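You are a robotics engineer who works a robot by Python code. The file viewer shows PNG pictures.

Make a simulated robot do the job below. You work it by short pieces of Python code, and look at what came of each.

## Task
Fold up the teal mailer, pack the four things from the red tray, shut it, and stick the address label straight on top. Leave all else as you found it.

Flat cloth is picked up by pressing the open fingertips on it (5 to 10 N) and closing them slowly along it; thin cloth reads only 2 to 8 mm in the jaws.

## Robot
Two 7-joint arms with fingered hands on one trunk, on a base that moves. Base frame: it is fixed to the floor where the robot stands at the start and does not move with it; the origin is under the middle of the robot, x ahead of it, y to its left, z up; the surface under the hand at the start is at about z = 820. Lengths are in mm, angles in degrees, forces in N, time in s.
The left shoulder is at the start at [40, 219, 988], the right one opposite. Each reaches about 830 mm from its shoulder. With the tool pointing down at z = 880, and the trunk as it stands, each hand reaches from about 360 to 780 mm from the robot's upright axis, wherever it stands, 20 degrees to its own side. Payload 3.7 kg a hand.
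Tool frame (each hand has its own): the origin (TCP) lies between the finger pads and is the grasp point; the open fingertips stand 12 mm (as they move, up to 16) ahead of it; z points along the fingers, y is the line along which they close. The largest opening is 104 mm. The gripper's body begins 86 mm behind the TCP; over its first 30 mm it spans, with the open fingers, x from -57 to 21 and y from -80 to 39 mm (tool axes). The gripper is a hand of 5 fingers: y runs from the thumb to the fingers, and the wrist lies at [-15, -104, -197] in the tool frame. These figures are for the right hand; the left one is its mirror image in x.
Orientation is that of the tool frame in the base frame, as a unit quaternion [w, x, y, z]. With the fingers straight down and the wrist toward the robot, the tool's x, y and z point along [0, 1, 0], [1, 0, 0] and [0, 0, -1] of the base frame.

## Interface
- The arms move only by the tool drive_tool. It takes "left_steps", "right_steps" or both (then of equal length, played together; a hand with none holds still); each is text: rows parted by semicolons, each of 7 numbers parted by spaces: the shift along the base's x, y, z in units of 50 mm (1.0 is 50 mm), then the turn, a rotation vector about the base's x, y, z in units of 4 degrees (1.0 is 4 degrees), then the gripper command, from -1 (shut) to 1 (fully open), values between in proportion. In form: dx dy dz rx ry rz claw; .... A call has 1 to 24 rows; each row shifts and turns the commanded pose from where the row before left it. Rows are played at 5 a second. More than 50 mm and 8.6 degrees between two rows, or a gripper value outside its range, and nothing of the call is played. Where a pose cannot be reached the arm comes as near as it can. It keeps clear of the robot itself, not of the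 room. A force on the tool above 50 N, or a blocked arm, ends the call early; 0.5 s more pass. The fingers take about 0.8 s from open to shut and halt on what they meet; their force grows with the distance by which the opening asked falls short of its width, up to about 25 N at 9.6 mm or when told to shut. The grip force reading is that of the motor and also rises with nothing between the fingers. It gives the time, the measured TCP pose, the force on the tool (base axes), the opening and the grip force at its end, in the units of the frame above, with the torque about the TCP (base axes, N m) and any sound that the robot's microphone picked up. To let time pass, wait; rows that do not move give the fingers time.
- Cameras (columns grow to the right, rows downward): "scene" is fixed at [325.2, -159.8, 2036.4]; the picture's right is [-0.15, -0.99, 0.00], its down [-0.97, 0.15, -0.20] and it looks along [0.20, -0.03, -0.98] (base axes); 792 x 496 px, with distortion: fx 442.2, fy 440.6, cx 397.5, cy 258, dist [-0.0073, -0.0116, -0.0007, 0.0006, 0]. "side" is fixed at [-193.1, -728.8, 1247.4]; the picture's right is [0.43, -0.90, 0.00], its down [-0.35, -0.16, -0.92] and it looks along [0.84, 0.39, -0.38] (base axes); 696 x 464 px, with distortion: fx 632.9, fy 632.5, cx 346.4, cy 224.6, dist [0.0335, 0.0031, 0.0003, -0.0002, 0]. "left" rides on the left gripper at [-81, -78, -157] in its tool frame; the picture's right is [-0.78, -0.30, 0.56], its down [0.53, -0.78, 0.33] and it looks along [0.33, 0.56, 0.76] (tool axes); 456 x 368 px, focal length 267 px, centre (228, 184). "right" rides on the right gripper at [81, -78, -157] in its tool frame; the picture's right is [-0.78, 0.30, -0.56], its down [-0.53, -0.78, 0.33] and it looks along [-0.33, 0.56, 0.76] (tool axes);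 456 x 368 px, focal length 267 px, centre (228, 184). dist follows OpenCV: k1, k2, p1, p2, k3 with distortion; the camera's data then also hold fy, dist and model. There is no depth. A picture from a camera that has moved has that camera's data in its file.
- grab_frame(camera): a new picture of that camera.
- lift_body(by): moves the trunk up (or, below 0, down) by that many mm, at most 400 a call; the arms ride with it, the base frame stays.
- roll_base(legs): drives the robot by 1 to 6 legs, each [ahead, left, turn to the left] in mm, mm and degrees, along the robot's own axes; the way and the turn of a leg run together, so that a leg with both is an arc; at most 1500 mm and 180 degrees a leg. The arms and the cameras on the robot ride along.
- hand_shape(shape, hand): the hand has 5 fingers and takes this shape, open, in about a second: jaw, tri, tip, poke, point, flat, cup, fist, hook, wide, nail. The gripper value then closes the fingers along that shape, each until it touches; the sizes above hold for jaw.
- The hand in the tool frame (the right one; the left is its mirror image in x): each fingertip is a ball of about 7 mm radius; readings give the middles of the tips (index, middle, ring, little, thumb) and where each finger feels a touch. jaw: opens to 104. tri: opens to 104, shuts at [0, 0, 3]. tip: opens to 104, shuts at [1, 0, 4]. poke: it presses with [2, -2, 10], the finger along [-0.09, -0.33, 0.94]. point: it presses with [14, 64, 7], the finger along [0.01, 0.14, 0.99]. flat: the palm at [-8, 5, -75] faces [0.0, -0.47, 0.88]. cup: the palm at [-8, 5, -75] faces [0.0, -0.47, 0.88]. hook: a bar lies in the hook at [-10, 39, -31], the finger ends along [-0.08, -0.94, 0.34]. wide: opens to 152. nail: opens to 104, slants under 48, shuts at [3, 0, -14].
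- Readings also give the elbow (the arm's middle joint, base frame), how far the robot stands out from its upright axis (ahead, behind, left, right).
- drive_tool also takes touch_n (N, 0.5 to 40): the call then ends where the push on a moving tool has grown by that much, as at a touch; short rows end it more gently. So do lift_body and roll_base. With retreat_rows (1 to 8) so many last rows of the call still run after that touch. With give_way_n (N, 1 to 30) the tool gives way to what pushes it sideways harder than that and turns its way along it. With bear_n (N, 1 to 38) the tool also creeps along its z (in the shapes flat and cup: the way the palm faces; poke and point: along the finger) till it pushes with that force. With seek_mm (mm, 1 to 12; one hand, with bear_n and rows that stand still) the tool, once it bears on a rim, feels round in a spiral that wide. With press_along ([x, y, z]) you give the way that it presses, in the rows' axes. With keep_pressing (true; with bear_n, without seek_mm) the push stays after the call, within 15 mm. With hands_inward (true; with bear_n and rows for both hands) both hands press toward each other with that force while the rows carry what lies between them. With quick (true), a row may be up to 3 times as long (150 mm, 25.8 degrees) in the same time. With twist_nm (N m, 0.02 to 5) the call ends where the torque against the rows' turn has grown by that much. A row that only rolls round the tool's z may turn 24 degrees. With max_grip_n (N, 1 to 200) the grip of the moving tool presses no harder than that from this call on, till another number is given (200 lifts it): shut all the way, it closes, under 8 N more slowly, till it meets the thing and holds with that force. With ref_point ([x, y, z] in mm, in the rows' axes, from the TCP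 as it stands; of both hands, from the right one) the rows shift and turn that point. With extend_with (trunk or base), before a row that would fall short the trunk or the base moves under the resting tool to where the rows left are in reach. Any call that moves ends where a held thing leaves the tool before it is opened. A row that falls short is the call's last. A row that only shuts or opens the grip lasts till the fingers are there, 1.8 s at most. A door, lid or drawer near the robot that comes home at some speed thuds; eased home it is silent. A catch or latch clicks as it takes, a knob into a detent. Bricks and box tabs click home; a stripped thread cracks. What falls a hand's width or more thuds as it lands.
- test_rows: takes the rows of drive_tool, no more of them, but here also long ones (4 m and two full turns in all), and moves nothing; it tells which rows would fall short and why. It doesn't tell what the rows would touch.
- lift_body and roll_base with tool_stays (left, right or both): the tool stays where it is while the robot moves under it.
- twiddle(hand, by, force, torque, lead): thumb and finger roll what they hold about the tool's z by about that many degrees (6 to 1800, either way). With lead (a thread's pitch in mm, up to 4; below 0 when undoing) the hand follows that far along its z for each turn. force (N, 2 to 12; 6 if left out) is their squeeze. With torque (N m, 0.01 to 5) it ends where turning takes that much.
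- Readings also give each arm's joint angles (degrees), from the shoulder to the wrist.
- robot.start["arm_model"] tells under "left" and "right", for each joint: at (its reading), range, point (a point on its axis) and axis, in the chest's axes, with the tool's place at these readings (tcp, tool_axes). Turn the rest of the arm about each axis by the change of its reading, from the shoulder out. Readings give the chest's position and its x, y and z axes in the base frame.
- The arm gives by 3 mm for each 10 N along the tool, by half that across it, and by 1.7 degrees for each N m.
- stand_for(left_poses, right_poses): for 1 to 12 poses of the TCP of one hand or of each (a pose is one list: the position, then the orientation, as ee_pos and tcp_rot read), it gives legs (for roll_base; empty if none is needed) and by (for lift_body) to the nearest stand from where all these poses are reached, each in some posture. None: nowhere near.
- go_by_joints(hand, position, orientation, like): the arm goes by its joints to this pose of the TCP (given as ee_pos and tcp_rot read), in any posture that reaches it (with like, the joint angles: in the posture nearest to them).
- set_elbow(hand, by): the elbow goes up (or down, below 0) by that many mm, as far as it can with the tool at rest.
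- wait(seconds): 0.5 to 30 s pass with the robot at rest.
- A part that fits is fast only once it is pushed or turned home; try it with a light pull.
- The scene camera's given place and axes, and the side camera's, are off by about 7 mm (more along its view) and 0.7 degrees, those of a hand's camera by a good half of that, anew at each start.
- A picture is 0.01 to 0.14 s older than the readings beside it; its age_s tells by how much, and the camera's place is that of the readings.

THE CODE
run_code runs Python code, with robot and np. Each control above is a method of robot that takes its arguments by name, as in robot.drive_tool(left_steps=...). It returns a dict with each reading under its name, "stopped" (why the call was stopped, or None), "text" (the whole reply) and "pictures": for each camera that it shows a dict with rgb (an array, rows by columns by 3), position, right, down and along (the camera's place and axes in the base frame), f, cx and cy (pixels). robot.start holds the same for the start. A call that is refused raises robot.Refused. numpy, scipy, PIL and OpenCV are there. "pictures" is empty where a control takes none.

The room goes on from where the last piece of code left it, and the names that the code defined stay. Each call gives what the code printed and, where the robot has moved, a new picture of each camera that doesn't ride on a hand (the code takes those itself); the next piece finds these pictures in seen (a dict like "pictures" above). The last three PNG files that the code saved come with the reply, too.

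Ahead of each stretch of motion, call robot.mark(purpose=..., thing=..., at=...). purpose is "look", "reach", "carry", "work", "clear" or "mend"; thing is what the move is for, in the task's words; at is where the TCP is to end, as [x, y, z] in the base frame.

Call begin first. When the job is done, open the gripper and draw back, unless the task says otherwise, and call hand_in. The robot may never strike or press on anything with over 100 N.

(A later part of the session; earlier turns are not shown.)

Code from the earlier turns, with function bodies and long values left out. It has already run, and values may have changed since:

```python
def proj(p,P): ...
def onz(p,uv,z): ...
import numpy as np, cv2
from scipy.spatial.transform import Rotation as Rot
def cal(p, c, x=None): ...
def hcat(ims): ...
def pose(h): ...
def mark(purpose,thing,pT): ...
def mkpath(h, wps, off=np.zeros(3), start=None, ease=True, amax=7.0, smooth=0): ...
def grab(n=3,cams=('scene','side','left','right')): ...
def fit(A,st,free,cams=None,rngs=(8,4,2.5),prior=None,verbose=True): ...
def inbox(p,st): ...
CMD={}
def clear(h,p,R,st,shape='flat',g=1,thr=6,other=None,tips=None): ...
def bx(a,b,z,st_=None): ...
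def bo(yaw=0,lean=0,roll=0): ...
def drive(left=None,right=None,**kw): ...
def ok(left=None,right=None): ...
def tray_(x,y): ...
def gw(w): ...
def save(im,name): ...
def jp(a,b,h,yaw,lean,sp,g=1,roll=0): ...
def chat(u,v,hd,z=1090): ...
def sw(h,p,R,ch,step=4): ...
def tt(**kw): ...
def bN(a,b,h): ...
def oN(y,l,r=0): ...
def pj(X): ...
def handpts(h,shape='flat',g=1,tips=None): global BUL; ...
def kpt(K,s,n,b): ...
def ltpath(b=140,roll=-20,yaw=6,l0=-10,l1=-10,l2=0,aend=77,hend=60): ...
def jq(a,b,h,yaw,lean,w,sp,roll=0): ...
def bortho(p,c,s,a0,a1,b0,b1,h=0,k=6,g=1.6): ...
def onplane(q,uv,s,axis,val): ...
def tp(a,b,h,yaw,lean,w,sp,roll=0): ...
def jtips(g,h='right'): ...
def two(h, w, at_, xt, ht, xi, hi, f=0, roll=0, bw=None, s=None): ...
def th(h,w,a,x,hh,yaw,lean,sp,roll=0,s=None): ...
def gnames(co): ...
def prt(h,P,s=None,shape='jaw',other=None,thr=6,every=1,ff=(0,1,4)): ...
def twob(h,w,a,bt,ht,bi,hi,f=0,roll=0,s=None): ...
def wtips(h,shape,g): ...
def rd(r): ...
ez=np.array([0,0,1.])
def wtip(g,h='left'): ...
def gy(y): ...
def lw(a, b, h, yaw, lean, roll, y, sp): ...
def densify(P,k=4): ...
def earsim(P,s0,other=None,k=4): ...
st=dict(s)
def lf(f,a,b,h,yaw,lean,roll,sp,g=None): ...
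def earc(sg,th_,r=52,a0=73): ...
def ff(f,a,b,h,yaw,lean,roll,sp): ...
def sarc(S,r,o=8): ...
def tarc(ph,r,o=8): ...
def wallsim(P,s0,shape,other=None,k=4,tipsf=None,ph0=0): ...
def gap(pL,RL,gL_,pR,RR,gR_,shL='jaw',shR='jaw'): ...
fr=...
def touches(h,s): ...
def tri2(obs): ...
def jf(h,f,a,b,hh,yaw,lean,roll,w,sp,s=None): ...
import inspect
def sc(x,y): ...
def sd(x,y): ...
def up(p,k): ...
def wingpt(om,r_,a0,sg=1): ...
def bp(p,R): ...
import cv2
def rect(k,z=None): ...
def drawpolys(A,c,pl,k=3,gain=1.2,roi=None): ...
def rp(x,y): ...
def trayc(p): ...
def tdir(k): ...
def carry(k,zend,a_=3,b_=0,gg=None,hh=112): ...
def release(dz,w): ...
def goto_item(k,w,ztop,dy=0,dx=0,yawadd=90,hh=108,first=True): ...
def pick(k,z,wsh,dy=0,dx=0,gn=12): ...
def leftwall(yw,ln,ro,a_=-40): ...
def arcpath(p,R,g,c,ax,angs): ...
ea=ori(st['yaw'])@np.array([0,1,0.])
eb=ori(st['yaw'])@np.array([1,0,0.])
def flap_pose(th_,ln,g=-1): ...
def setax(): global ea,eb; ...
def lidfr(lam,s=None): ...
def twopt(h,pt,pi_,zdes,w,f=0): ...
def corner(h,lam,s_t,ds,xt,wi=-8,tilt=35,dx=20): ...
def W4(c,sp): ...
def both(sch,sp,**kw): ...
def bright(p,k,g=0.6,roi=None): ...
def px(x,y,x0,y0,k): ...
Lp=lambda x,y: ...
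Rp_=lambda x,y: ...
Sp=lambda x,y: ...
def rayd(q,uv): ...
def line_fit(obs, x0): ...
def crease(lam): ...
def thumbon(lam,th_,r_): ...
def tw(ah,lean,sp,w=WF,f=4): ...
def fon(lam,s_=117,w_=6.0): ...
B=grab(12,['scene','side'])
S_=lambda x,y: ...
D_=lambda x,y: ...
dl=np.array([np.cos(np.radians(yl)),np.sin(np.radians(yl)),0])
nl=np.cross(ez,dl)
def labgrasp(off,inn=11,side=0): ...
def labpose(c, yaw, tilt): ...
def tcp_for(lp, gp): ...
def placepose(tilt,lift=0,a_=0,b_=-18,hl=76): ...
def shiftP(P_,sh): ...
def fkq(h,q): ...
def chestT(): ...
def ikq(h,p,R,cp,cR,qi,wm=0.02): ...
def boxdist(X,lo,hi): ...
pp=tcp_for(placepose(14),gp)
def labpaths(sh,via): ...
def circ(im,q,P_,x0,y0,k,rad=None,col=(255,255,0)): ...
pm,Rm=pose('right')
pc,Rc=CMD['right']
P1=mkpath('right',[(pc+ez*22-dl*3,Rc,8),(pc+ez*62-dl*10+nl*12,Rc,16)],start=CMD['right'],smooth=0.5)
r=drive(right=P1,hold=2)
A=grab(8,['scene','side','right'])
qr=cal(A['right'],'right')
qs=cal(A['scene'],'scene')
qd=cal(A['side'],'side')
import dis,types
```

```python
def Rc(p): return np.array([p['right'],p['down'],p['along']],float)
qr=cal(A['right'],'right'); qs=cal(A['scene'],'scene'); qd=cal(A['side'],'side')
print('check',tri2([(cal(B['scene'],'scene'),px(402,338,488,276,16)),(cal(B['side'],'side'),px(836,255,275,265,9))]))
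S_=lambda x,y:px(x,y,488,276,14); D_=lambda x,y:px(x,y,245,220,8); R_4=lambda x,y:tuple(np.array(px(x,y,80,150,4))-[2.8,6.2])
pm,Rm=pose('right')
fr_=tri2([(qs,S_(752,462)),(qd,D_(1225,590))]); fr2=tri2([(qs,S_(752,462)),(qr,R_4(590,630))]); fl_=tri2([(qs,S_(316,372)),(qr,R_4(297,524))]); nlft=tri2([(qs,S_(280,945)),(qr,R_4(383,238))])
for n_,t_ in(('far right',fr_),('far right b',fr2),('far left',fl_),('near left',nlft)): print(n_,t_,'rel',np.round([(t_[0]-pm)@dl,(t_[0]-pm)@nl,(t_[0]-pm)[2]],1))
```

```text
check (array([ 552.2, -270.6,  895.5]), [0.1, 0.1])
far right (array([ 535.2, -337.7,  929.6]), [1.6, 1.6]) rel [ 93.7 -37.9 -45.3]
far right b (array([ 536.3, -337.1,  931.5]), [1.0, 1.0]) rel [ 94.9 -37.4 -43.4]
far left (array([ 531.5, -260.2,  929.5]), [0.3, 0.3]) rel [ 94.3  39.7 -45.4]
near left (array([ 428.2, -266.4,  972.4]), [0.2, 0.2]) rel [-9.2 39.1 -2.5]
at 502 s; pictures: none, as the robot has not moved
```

```python
def lidview(A,z=897.5,s_=5.5,extra=()):
    q=cal(A['scene'],'scene'); aa=np.arange(100,-130,-1/s_); bb=np.arange(150,-150,-1/s_)
    X=bx(0,0,z-822)[None,None]+aa[:,None,None]*ea+bb[None,:,None]*eb
    uv=proj(q,X).astype(np.float32); im=cv2.remap(np.clip(A['scene']['rgb'],0,255).astype(np.float32),uv[...,0],uv[...,1],cv2.INTER_CUBIC)
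    im=(np.clip(im/255,0,1)**0.75*255).astype(np.uint8).copy()
    f=lambda a,b:(int(round((150-b)*s_)),int(round((100-a)*s_)))
    for (a0,a1,b0,b1,col) in [(-70.4,69.6,-103.5,103.5,(255,255,0)),(-58,57.3,-57,21,(255,0,255))]+list(extra):
        cv2.rectangle(im,f(a0,b0),f(a1,b1),col,1)
    return im
s2=fit(A,dict(st,L=89.6),['u','v','yaw'],cams=['scene','side']); print(s2['u'],s2['v'],s2['yaw'])
st.update(u=s2['u'],v=s2['v'],yaw=s2['yaw']); setax()
save(lidview(A),'v.png')
R_h=CMD['right'][1]; Rz=Rot.from_euler('z',st['yaw']-3.1,degrees=True).as_matrix(); Rpl=Rz@R_h
def labtcp(hor,drop,lift=0): return bx(57.3-hor,-18-0.8,76.3+drop+lift)
hov=labtcp(94.3,45.3,13)
pc0=CMD['right'][0]
PR=mkpath('right',[((pc0+hov)/2+ez*12,Rot.from_euler('z',6,degrees=True).as_matrix()@R_h,40),(hov-eb*40+ez*10,Rpl,36),(hov,Rpl,20)],start=CMD['right'],smooth=0.8)
Rl_=bo(-35,4,0)
PL=mkpath('left',[(bx(-20,135,165),bo(-22,18,-10),14,gw(40)),(bx(28,95,150),Rl_,14,gw(22))],start=CMD['left'],smooth=0.8)
print(len(PR),len(PL),tt(right=PR,left=PL))
pin=(bx(38,-14,86),Rl_,gw(22)); low=(labtcp(103,24),Rpl,-1)
print(gap(*PL[-1],*PR[-1]),gap(*pin,*low),clear('right',low[0],low[1],st,'jaw',-1,12))
print(tt(left=PL+mkpath('left',[(pin[0]+ez*25,Rl_,30),(pin[0],Rl_,20)],start=PL[-1][:2])[1:],right=PR+[low]))
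```

```text
u=532.8(0.4) v=314.4(0.3) yaw=11.8(0.3) {'scene': (263, 0.71), 'side': (171, 0.38)}
532.8431472205197 314.3580541551419 11.838683680093826
19 15 every row is in reach
idx0-idx0:104 thumb2-mid0:47 {'F': 'thumb2:6', 'L': 'thumb2:7', 'T': 'thumb2:7'}
every row is in reach
at 502 s; pictures: scene, side, v.png
```

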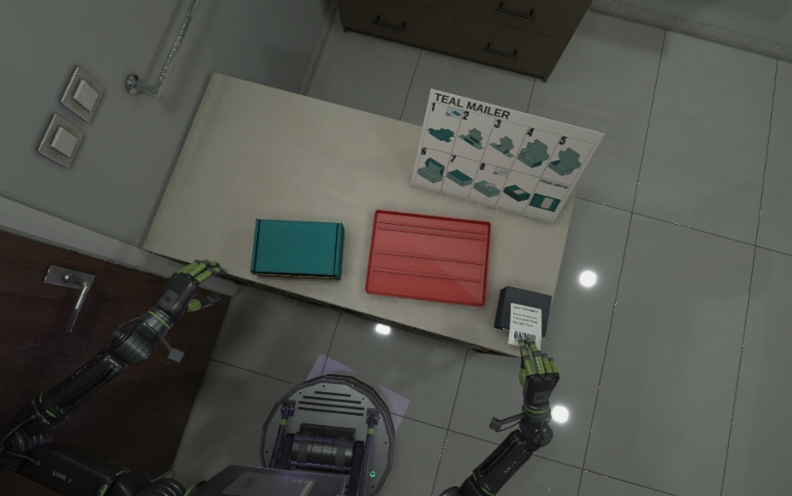

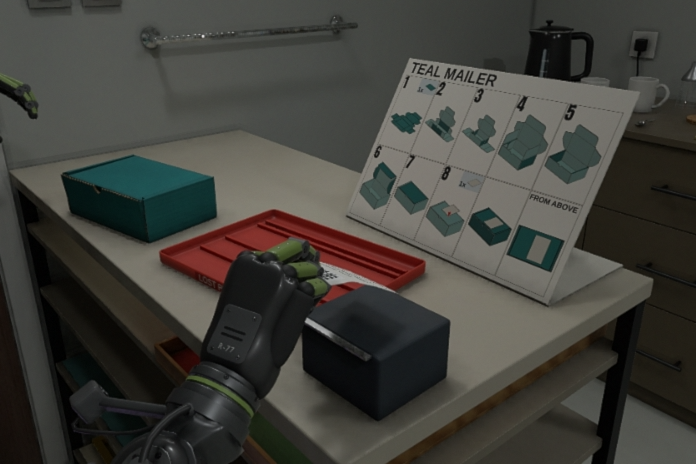

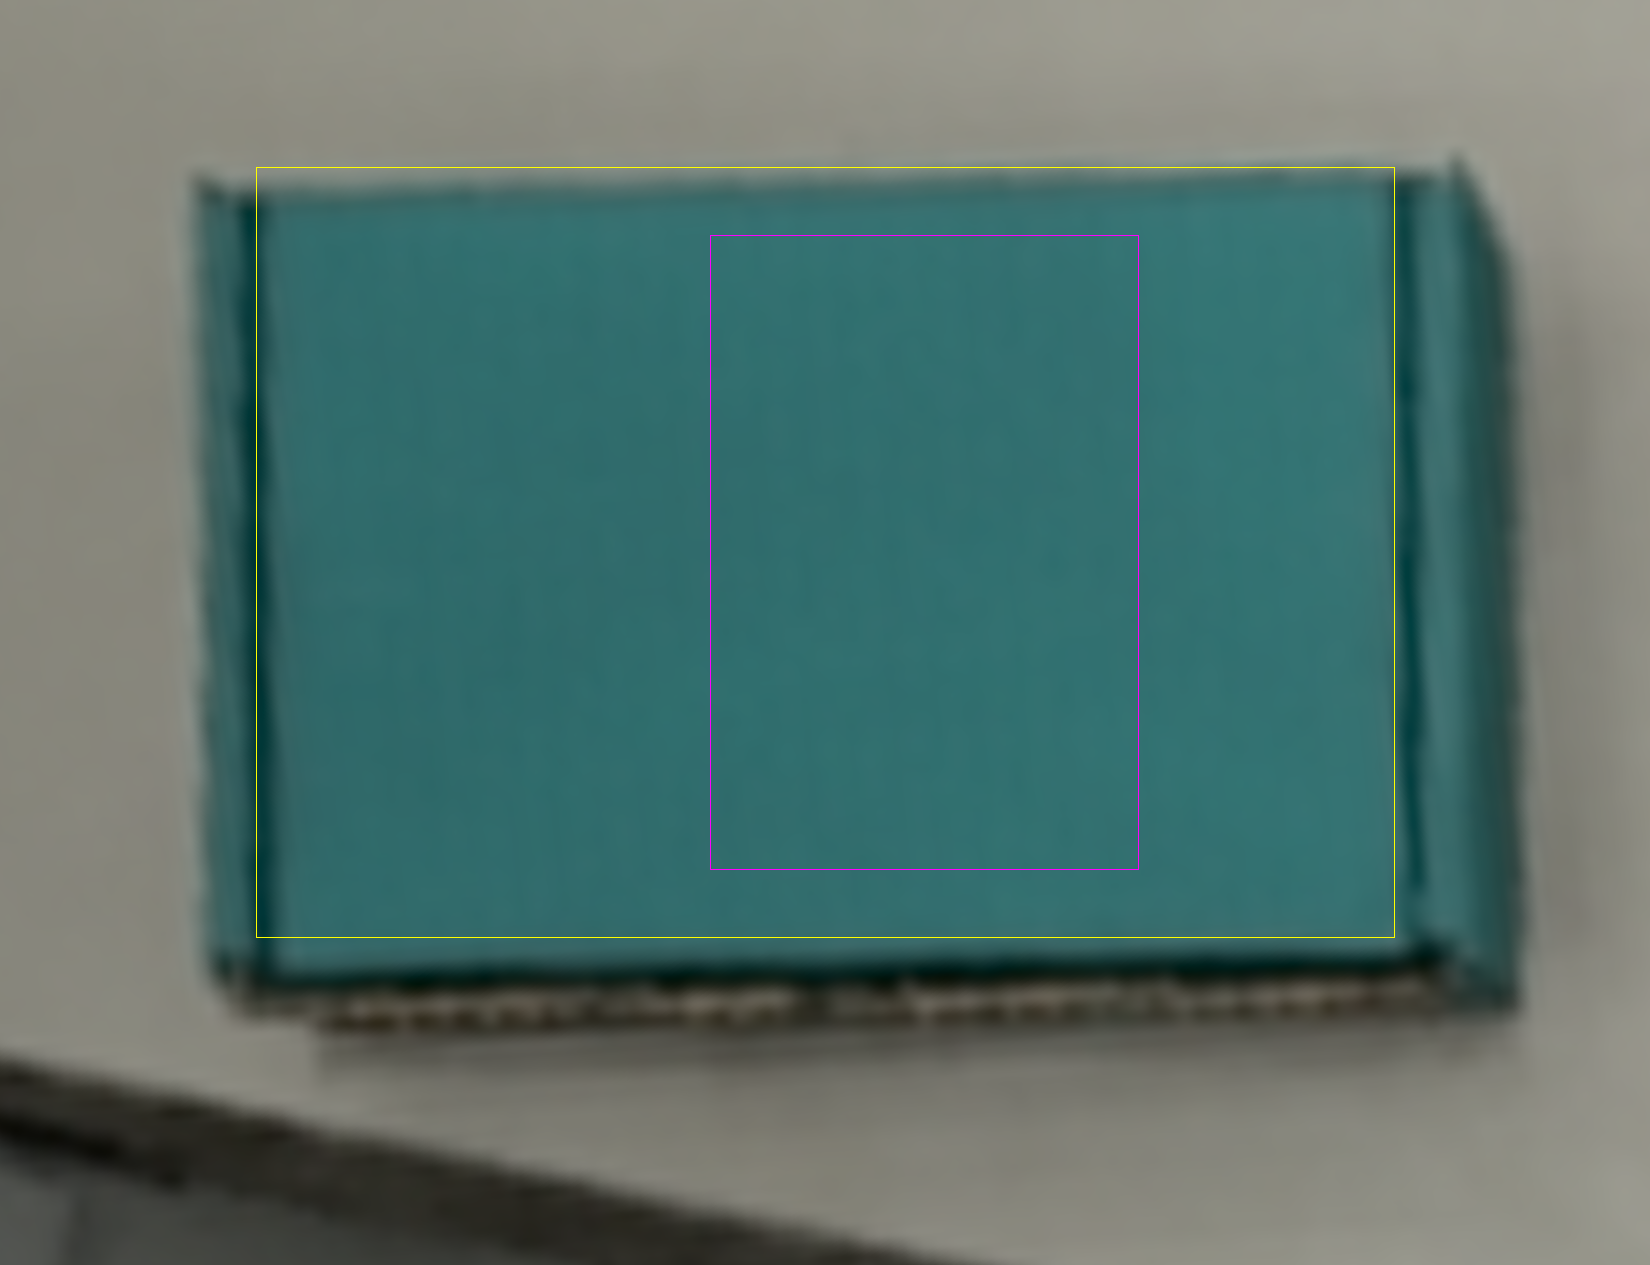

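```python
c_=bx(-3.7,-1.5,0); st.update(u=c_[0],v=c_[1],yaw=12.85); setax()
Rz=Rot.from_euler('z',st['yaw']-3.1,degrees=True).as_matrix(); Rpl=Rz@R_h
hov=labtcp(94.3,45.3,14)
PR=mkpath('right',[((pc0+hov)/2+ez*12,Rot.from_euler('z',6,degrees=True).as_matrix()@R_h,40),(hov-eb*40+ez*10,Rpl,36),(hov,Rpl,20)],start=CMD['right'],smooth=0.8)
Rl_=bo(-35,4,0)
PL=mkpath('left',[(bx(-20,135,165),bo(-22,18,-10),14,gw(40)),(bx(28,95,150),Rl_,14,gw(22))],start=CMD['left'],smooth=0.8)
if ok(left=PL,right=PR):
    mark('carry','address label',labtcp(103,24))
    r=drive(left=PL,right=PR,hold=3); rd(r)
A=grab(8,['scene','side','left','right'])
save(lidview(A,z=910),'v.png'); save(hcat([bright(A['left'],2.3,0.7),bright(A['side'],5,0.6,(45,105,225,265))]),'bl.png')
```

```text
t=509.0  {'left_mean force': [-0.08, -0.04, 0.12], 'right_mean force': [-0.12, -0.15, 0.02], 'right_touch': [[9.0, -2.9, 3.8], [-9.2, -1.2, 3.9], None, None, [-0.1, -3.0, 2.7]], "left joints allow a turn about the tool's z of": [40.0, -110.0], "right joints allow a turn about the tool's z of": [10.0, -220.0]}
  l p [535.4 410.6 970.5] ypr [-22.1   4.   -0.1] F [ 0.4 -0.5 -0.6] w 7.5 g 0.0 elb [ 152.  562. 1137.] q [102, 33, -96, 66, 98, -53, 1]
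  r p [499.5 287.1 959.2] ypr [13.  80.7 19.9] F [-0.   1.  -0.2] w 0.0 g 10.2 elb [118. -20. 799.] q [22, -2, -30, 92, 64, 13, -56]
left F(T) [ 0.4 -0.5 -0.6] tq [-0.04, -0.02, 0.01] tips [[-6.1, 10.5, 3.5], [11.1, 10.1, 3.0], [28.4, 10.8, 0.5], [43.3, 13.0, -12.2], [-0.2, -11.1, 2.7]] touch None
right F(T) [-0.   1.  -0.2] tq [-0.01, 0.02, -0.02] tips [[8.9, 1.8, 4.2], [-8.3, 3.6, 4.2], [-24.7, -4.8, -64.4], [-36.6, -6.4, -70.1], [0.2, -7.2, 2.4]] touch [[9.0, -2.9, 3.8], [-9.2, -1.2, 3.9], None, None, [-0.1, -3.0, 2.7]]
[] None
at 509 s; pictures: scene, side, v.png, bl.png
```

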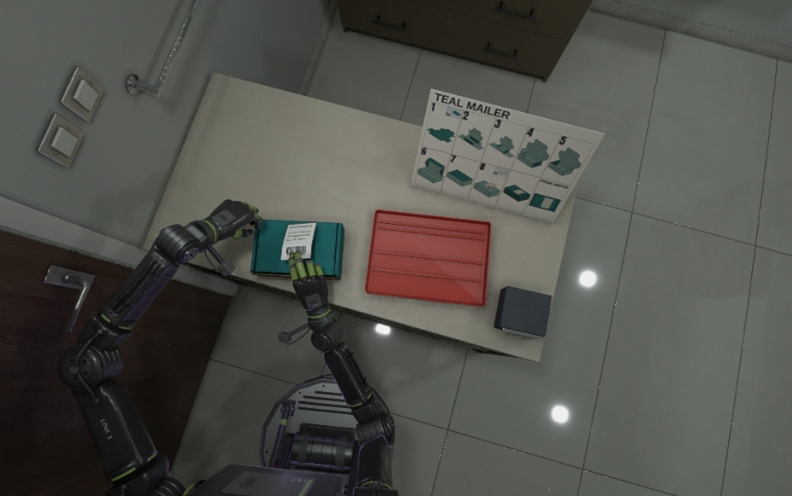

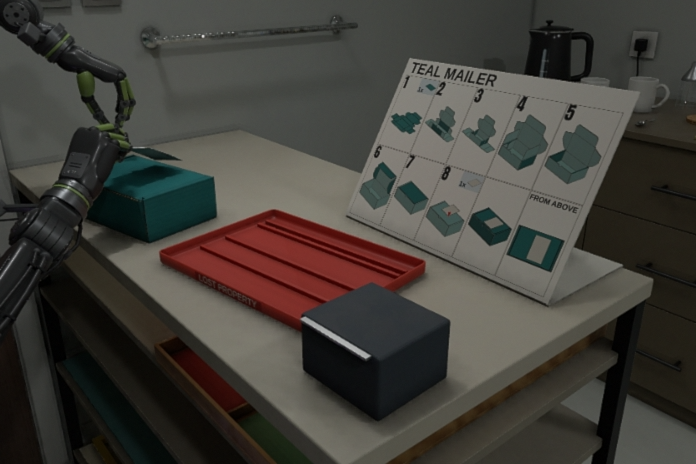

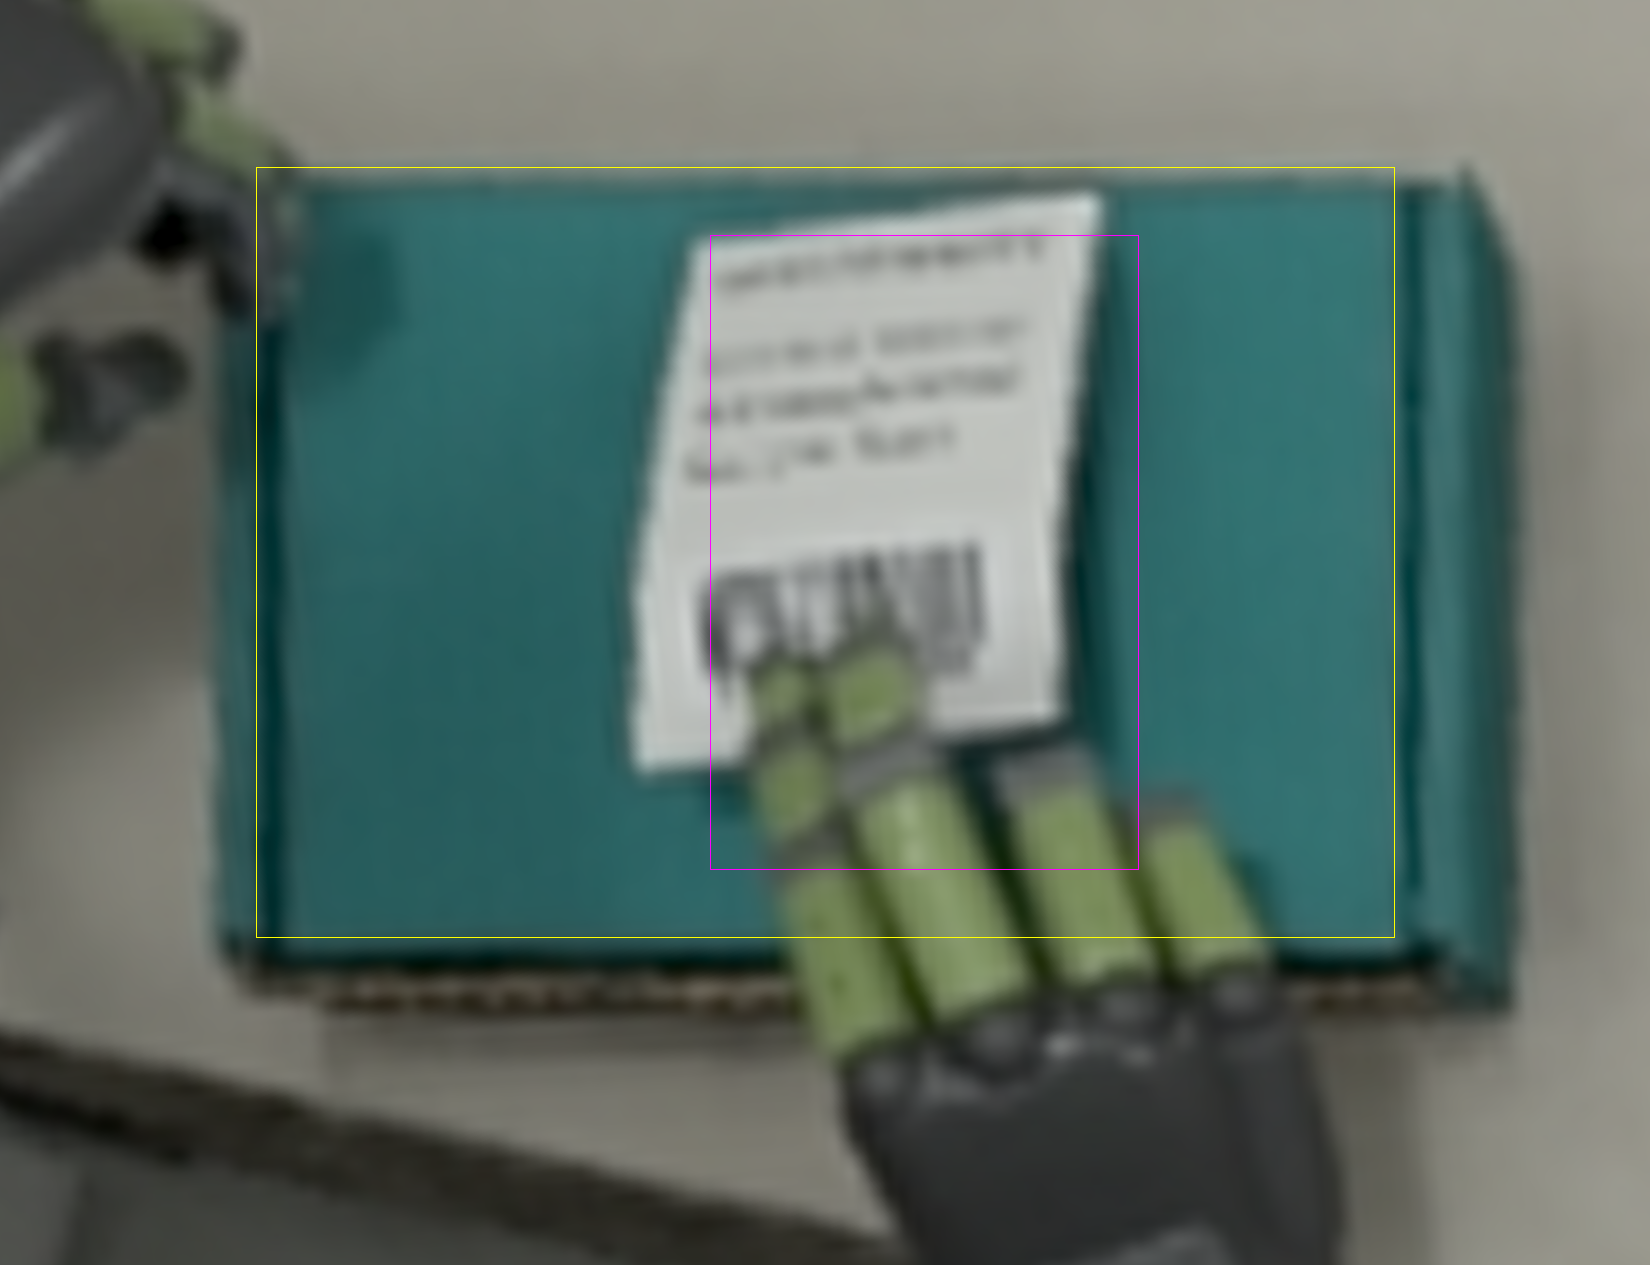

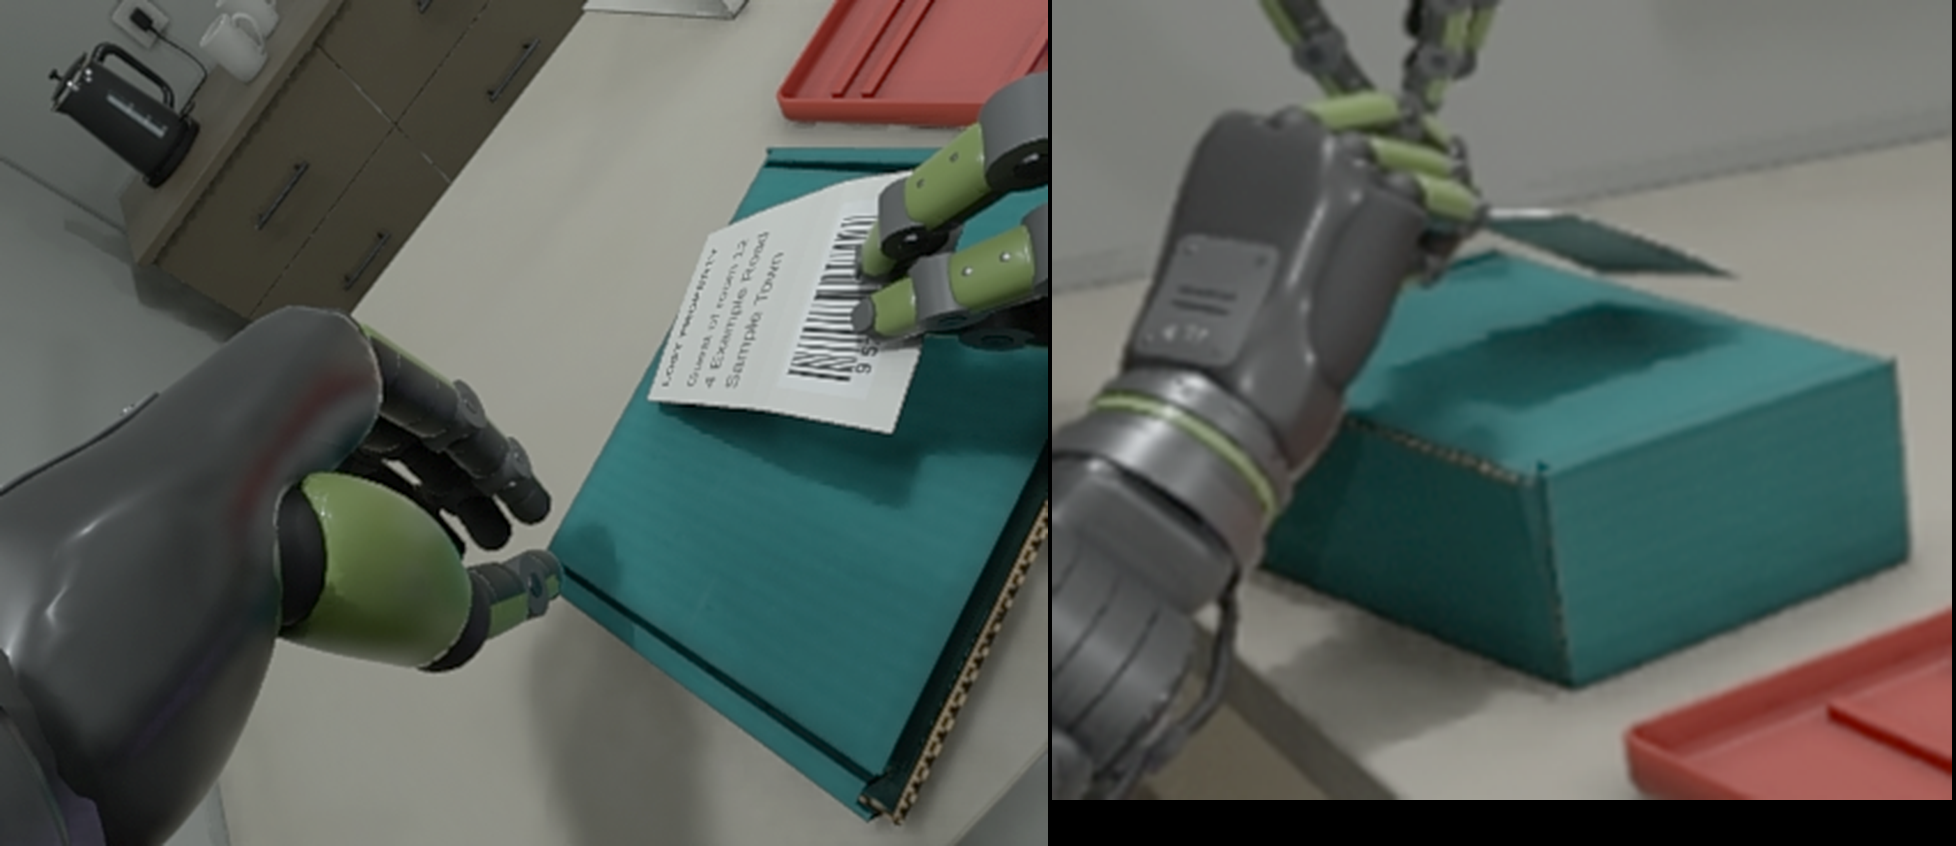

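```python
qs=cal(A['scene'],'scene'); qd=cal(A['side'],'side'); ql=cal(A['left'],'left'); qr=cal(A['right'],'right')
def V_(x,y,z=910): return tuple(np.ravel(proj(qs,np.array([bx(100-y/5.5,150-x/5.5,z-822)]))))
L_2=lambda x,y:px(x,y,0,0,2.3); D_5=lambda x,y:px(x-1052,y,45,105,5)
C_={'FL':[(qs,V_(693,238)),(ql,L_2(648,402))],'FLs':[(qs,V_(693,238)),(qd,D_5(1600,272))],'FR':[(qs,V_(1105,192)),(ql,L_2(708,236))],'FRs':[(qs,V_(1105,192)),(qd,D_5(1740,277))],'NL':[(qs,V_(636,775)),(ql,L_2(892,434))]}
for k_,o in C_.items():
    t_=tri2(o); print(k_,np.round(inbox(t_[0],st)[0],1),t_[1])
print('TCP',inbox(pose('right')[0],st),'cmd',inbox(CMD['right'][0],st))
save(bright(A['right'],4,0.6,(60,130,320,350)),'r.png')
```

```text
FL [56.8 24.1 87.4] [0.1, 0.1]
FLs [57.3 25.1 84.8] [0.4, 0.4]
FR [ 63.4 -52.3  97.4] [0.9, 0.9]
FRs [ 61.7 -51.6  95.9] [1.6, 1.6]
NL [-47.8  21.6 134.8] [1.1, 1.1]
TCP [[-34.8 -17.7 137.2]] cmd [[-37.  -18.8 135.6]]
at 509 s; pictures: r.png
```

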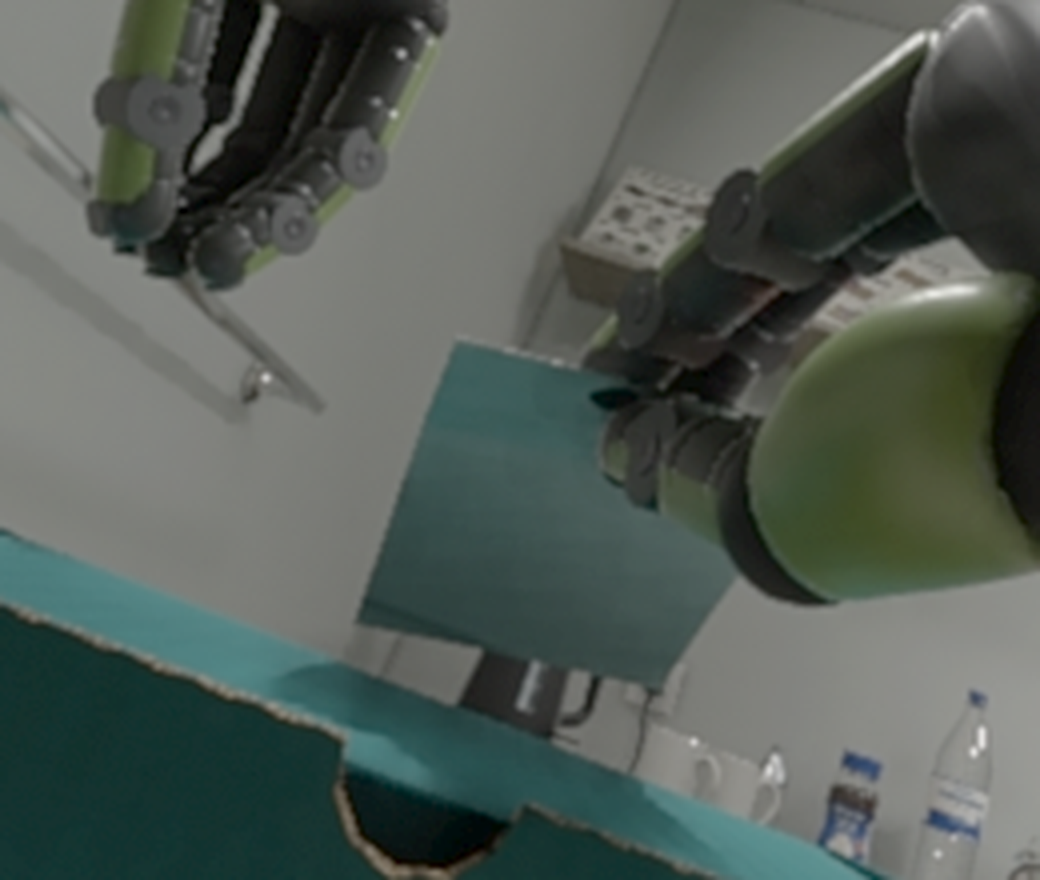

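```python
FLp=bx(57,24.5,86); FRp=bx(62.9,-52,96.7); NLp=bx(-47.8,21.6,134.8); e_=np.array([6.3,-76.9,10.7]); e_=e_[0]*ea+e_[1]*eb+e_[2]*ez; e_/=np.linalg.norm(e_)
def square(e_):
    ax=np.cross(e_,-eb); return Rot.from_rotvec(ax/np.linalg.norm(ax)*np.arcsin(np.linalg.norm(ax))).as_matrix()
M=square(e_); pm,Rm=pose('right'); pcm,Rcm=CMD['right']
fm=pm+M@((FLp+FRp)/2-pm); nm=pm+M@(NLp+e_*39-pm)
print(inbox(fm,st),inbox(nm,st))
shv=bx(57.3,-18,76.3+7)-fm; print(np.round([shv@ea,shv@eb,shv[2]],1))
PR=mkpath('right',[(pcm+shv,M@Rcm,4)],start=CMD['right'],amax=2.5)
if ok(right=PR):
    r=drive(right=PR,hold=3); rd(r)
A=grab(8,['scene','side','left','right'])
save(lidview(A,z=905),'v.png'); save(hcat([bright(A['left'],5,0.7,(256,50,456,220)),bright(A['side'],7,0.6,(85,125,225,225))]),'bl.png')
```

```text
[[ 60.2 -15.2  91.8]] [[-44.6 -16.5 140.3]]
[-2.9 -2.8 -8.5]
t=510.7  {'left_mean force': [-0.66, 0.12, -0.36], 'right_mean force': [-0.05, 0.06, 0.08], 'right_touch': [[7.6, -2.9, 3.1], [-7.2, -1.2, 4.5], None, None, [0.1, -2.0, 4.0]], "right joints allow a turn about the tool's z of": [10.0, -330.0]}
  r p [496.2 282.6 949.9] ypr [-31.8  77.9  60.7] F [-0.5 -0.4 -0.1] w 0.0 g 9.9 elb [117. -24. 796.] q [23, -1, -36, 89, 70, 27, -55]
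left F(T) [ 0.5  0.2 -0.1] tq [0.0, 0.0, 0.02] tips [[-6.1, 10.5, 3.5], [11.1, 10.1, 3.0], [28.4, 10.8, 0.5], [43.3, 13.0, -12.2], [-0.2, -11.1, 2.7]] touch None
right F(T) [-0.5 -0.4 -0.1] tq [0.01, 0.01, 0.03] tips [[7.7, 2.3, 3.9], [-8.3, 3.6, 4.2], [-24.7, -4.8, -64.4], [-36.6, -6.4, -70.1], [-0.6, -7.5, 3.3]] touch [[7.6, -2.9, 3.1], [-7.2, -1.2, 4.5], None, None, [0.1, -2.0, 4.0]]
[] None
at 511 s; pictures: scene, side, v.png, bl.png
```

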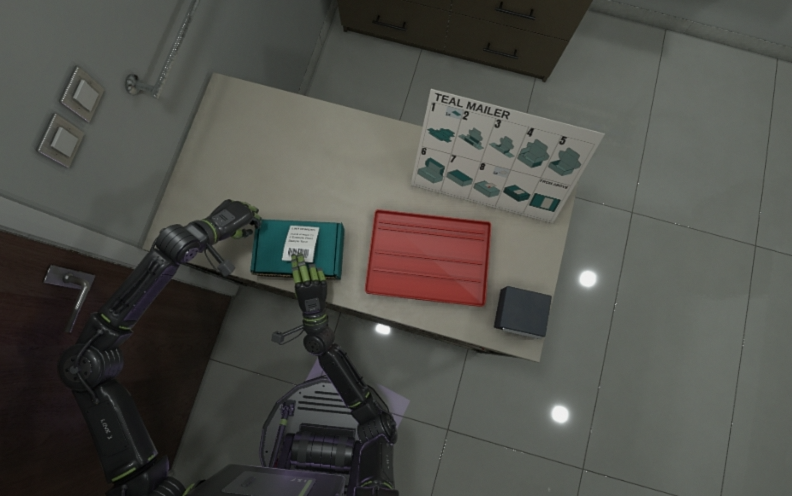

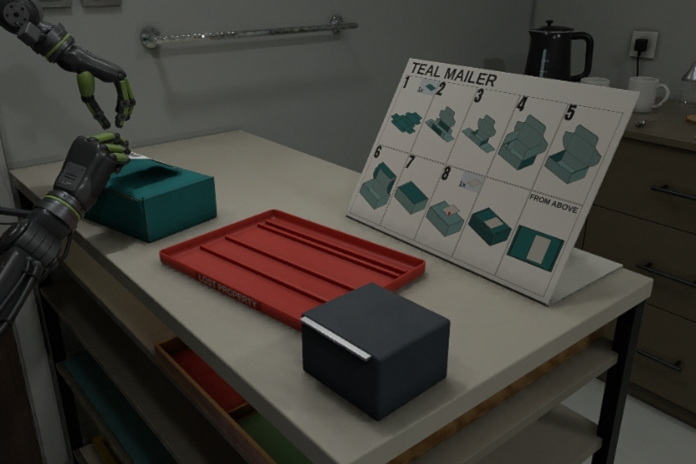

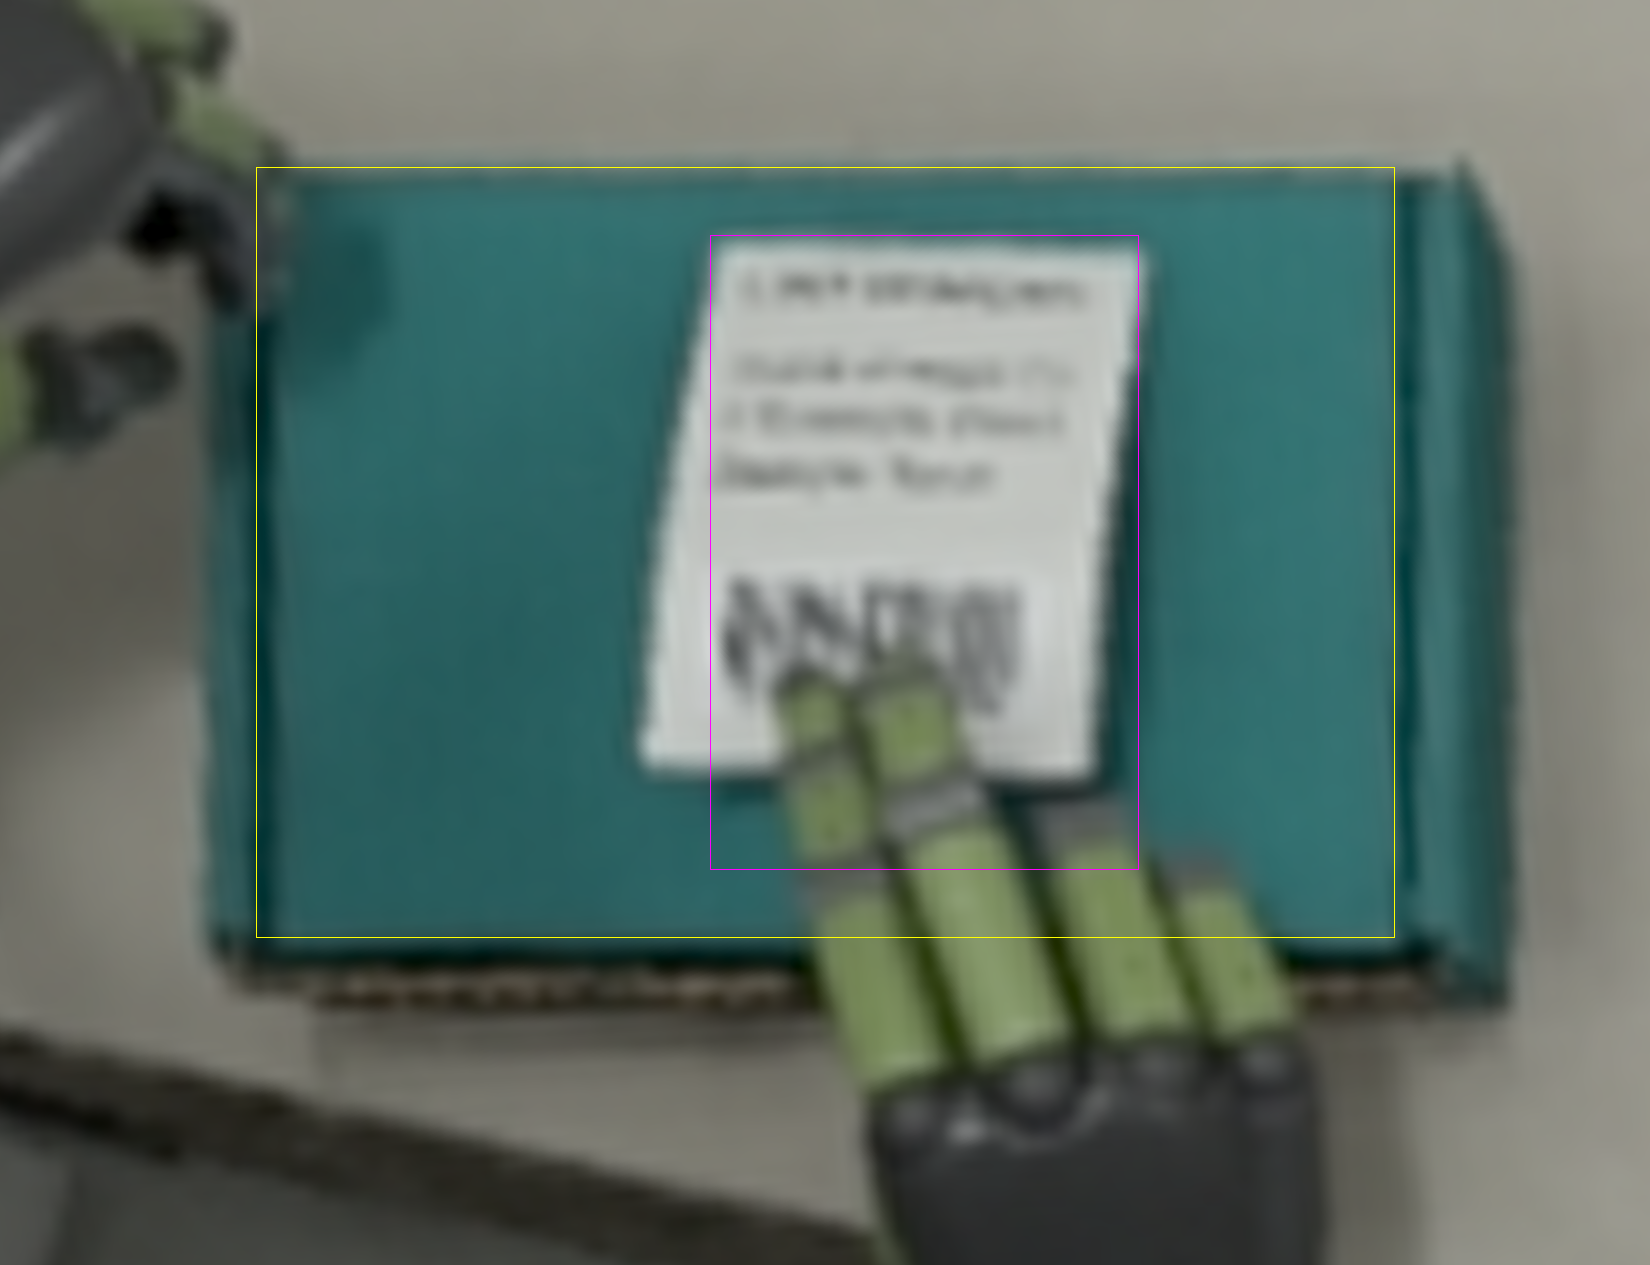

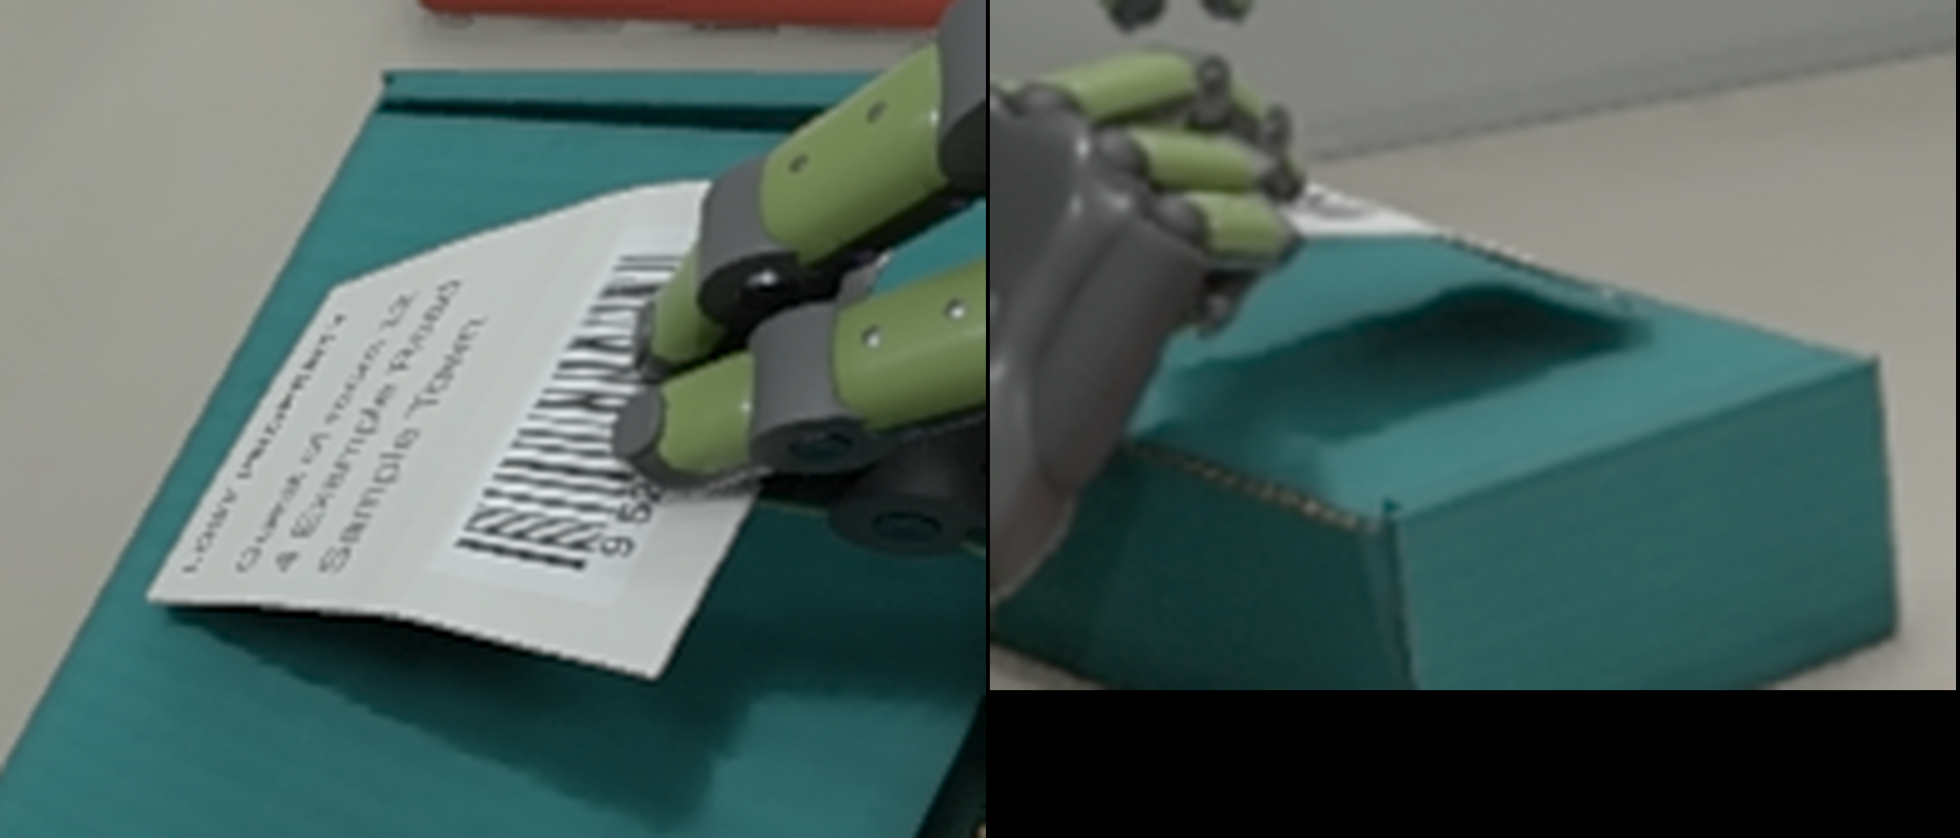

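```python
qs=cal(A['scene'],'scene'); ql=cal(A['left'],'left'); L_5=lambda x,y:px(x,y,256,50,5)
res_={}
for k_,o in {'FL':[(qs,V_(719,240,905)),(ql,L_5(146,600))],'FR':[(qs,V_(1149,252,905)),(ql,L_5(333,288))],'NL':[(qs,V_(641,769,905)),(ql,L_5(657,681))]}.items():
    t_=tri2(o); res_[k_]=t_[0]; print(k_,np.round(inbox(t_[0],st)[0],1),t_[1])
NR=np.ravel(onz(qs,V_(1096,779,905),res_['NL'][2]+res_['FR'][2]-res_['FL'][2])); print('NR',np.round(inbox(NR,st)[0],1))
for nm_,uv in(('lid back right',L_5(380,110)),('lid back a',L_5(190,445)),('lid back b',L_5(10,760))): print(nm_,np.round(inbox(np.ravel(onz(ql,uv,898)),st)[0],1))
print('TCP',inbox(pose('right')[0],st),'cmd',inbox(CMD['right'][0],st))
```

```text
FL [55.3 18.1 88.1] [0.3, 0.3]
FR [ 55.2 -58.3  82.7] [1.0, 1.0]
NL [-47.1  19.7 134. ] [1.5, 1.5]
NR [-49.4 -58.6 128.6]
lid back right [  72.5 -106.6   76. ]
lid back a [ 73.3 -20.6  76. ]
lid back b [74.4 57.4 76. ]
TCP [[-39.1 -21.4 127.9]] cmd [[-39.9 -21.6 127.1]]
at 511 s; pictures: none, as the robot has not moved
```

```python
pcm,Rcm=CMD['right']; M=Rot.from_rotvec(ez*np.radians(0.8)).as_matrix()@Rot.from_rotvec(ea*np.radians(-3)).as_matrix(); Rp2=M@Rcm
def lt(hor,drop): return bx(56.6-hor,-18.7,75.5+drop)
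wps=[(lt(94.4,46),Rp2,3),(lt(95.2,42),Rp2,3),(lt(99,35),Rp2,4),(lt(101.8,28),Rp2,4),(lt(103.2,23),Rp2,4)]
PR=mkpath('right',wps,start=CMD['right'],amax=1.5)
print(clear('right',PR[-1][0],PR[-1][1],st,'jaw',-1,12))
if ok(right=PR):
    mark('carry','address label',PR[-1][0])
    r=drive(right=PR,hold=3); rd(r)
A=grab(8,['scene','side','left','right'])
save(lidview(A,z=898),'v.png'); save(hcat([bright(A['left'],5,0.7,(256,50,456,220)),bright(A['side'],7,0.6,(85,125,225,225))]),'bl.png')
```

```text
{'F': 'thumb2:3', 'L': 'thumb2:5', 'T': 'thumb2:5'}
t=513.4  {'left_mean force': [0.08, -0.02, -0.13], 'right_mean force': [-0.38, -0.73, 1.39], 'right_touch': [[7.8, -2.3, 3.7], [-7.7, -0.8, 3.8], None, None, [0.2, -1.9, 4.2]], "right joints allow a turn about the tool's z of": [20.0, -320.0]}
  r p [488.1 284.3 920.8] ypr [-20.2  79.4  49.6] F [-0.5 -0.2  2.2] w 0.0 g 9.3 elb [118. -40. 796.] q [22, 2, -40, 87, 66, 30, -52]
left F(T) [ 0.3  0.  -0.4] tq [0.0, 0.0, 0.0] tips [[-6.1, 10.5, 3.5], [11.1, 10.1, 3.0], [28.4, 10.8, 0.5], [43.3, 13.0, -12.2], [-0.2, -11.1, 2.7]] touch None
right F(T) [-0.5 -0.2  2.2] tq [-0.02, 0.1, 0.04] tips [[8.1, 3.0, 3.9], [-6.9, 3.7, 3.9], [-24.7, -4.8, -64.4], [-36.6, -6.4, -70.1], [-0.6, -7.5, 3.3]] touch [[7.8, -2.3, 3.7], [-7.7, -0.8, 3.8], None, None, [0.2, -1.9, 4.2]]
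[] None
at 513 s; pictures: scene, side, v.png, bl.png
```

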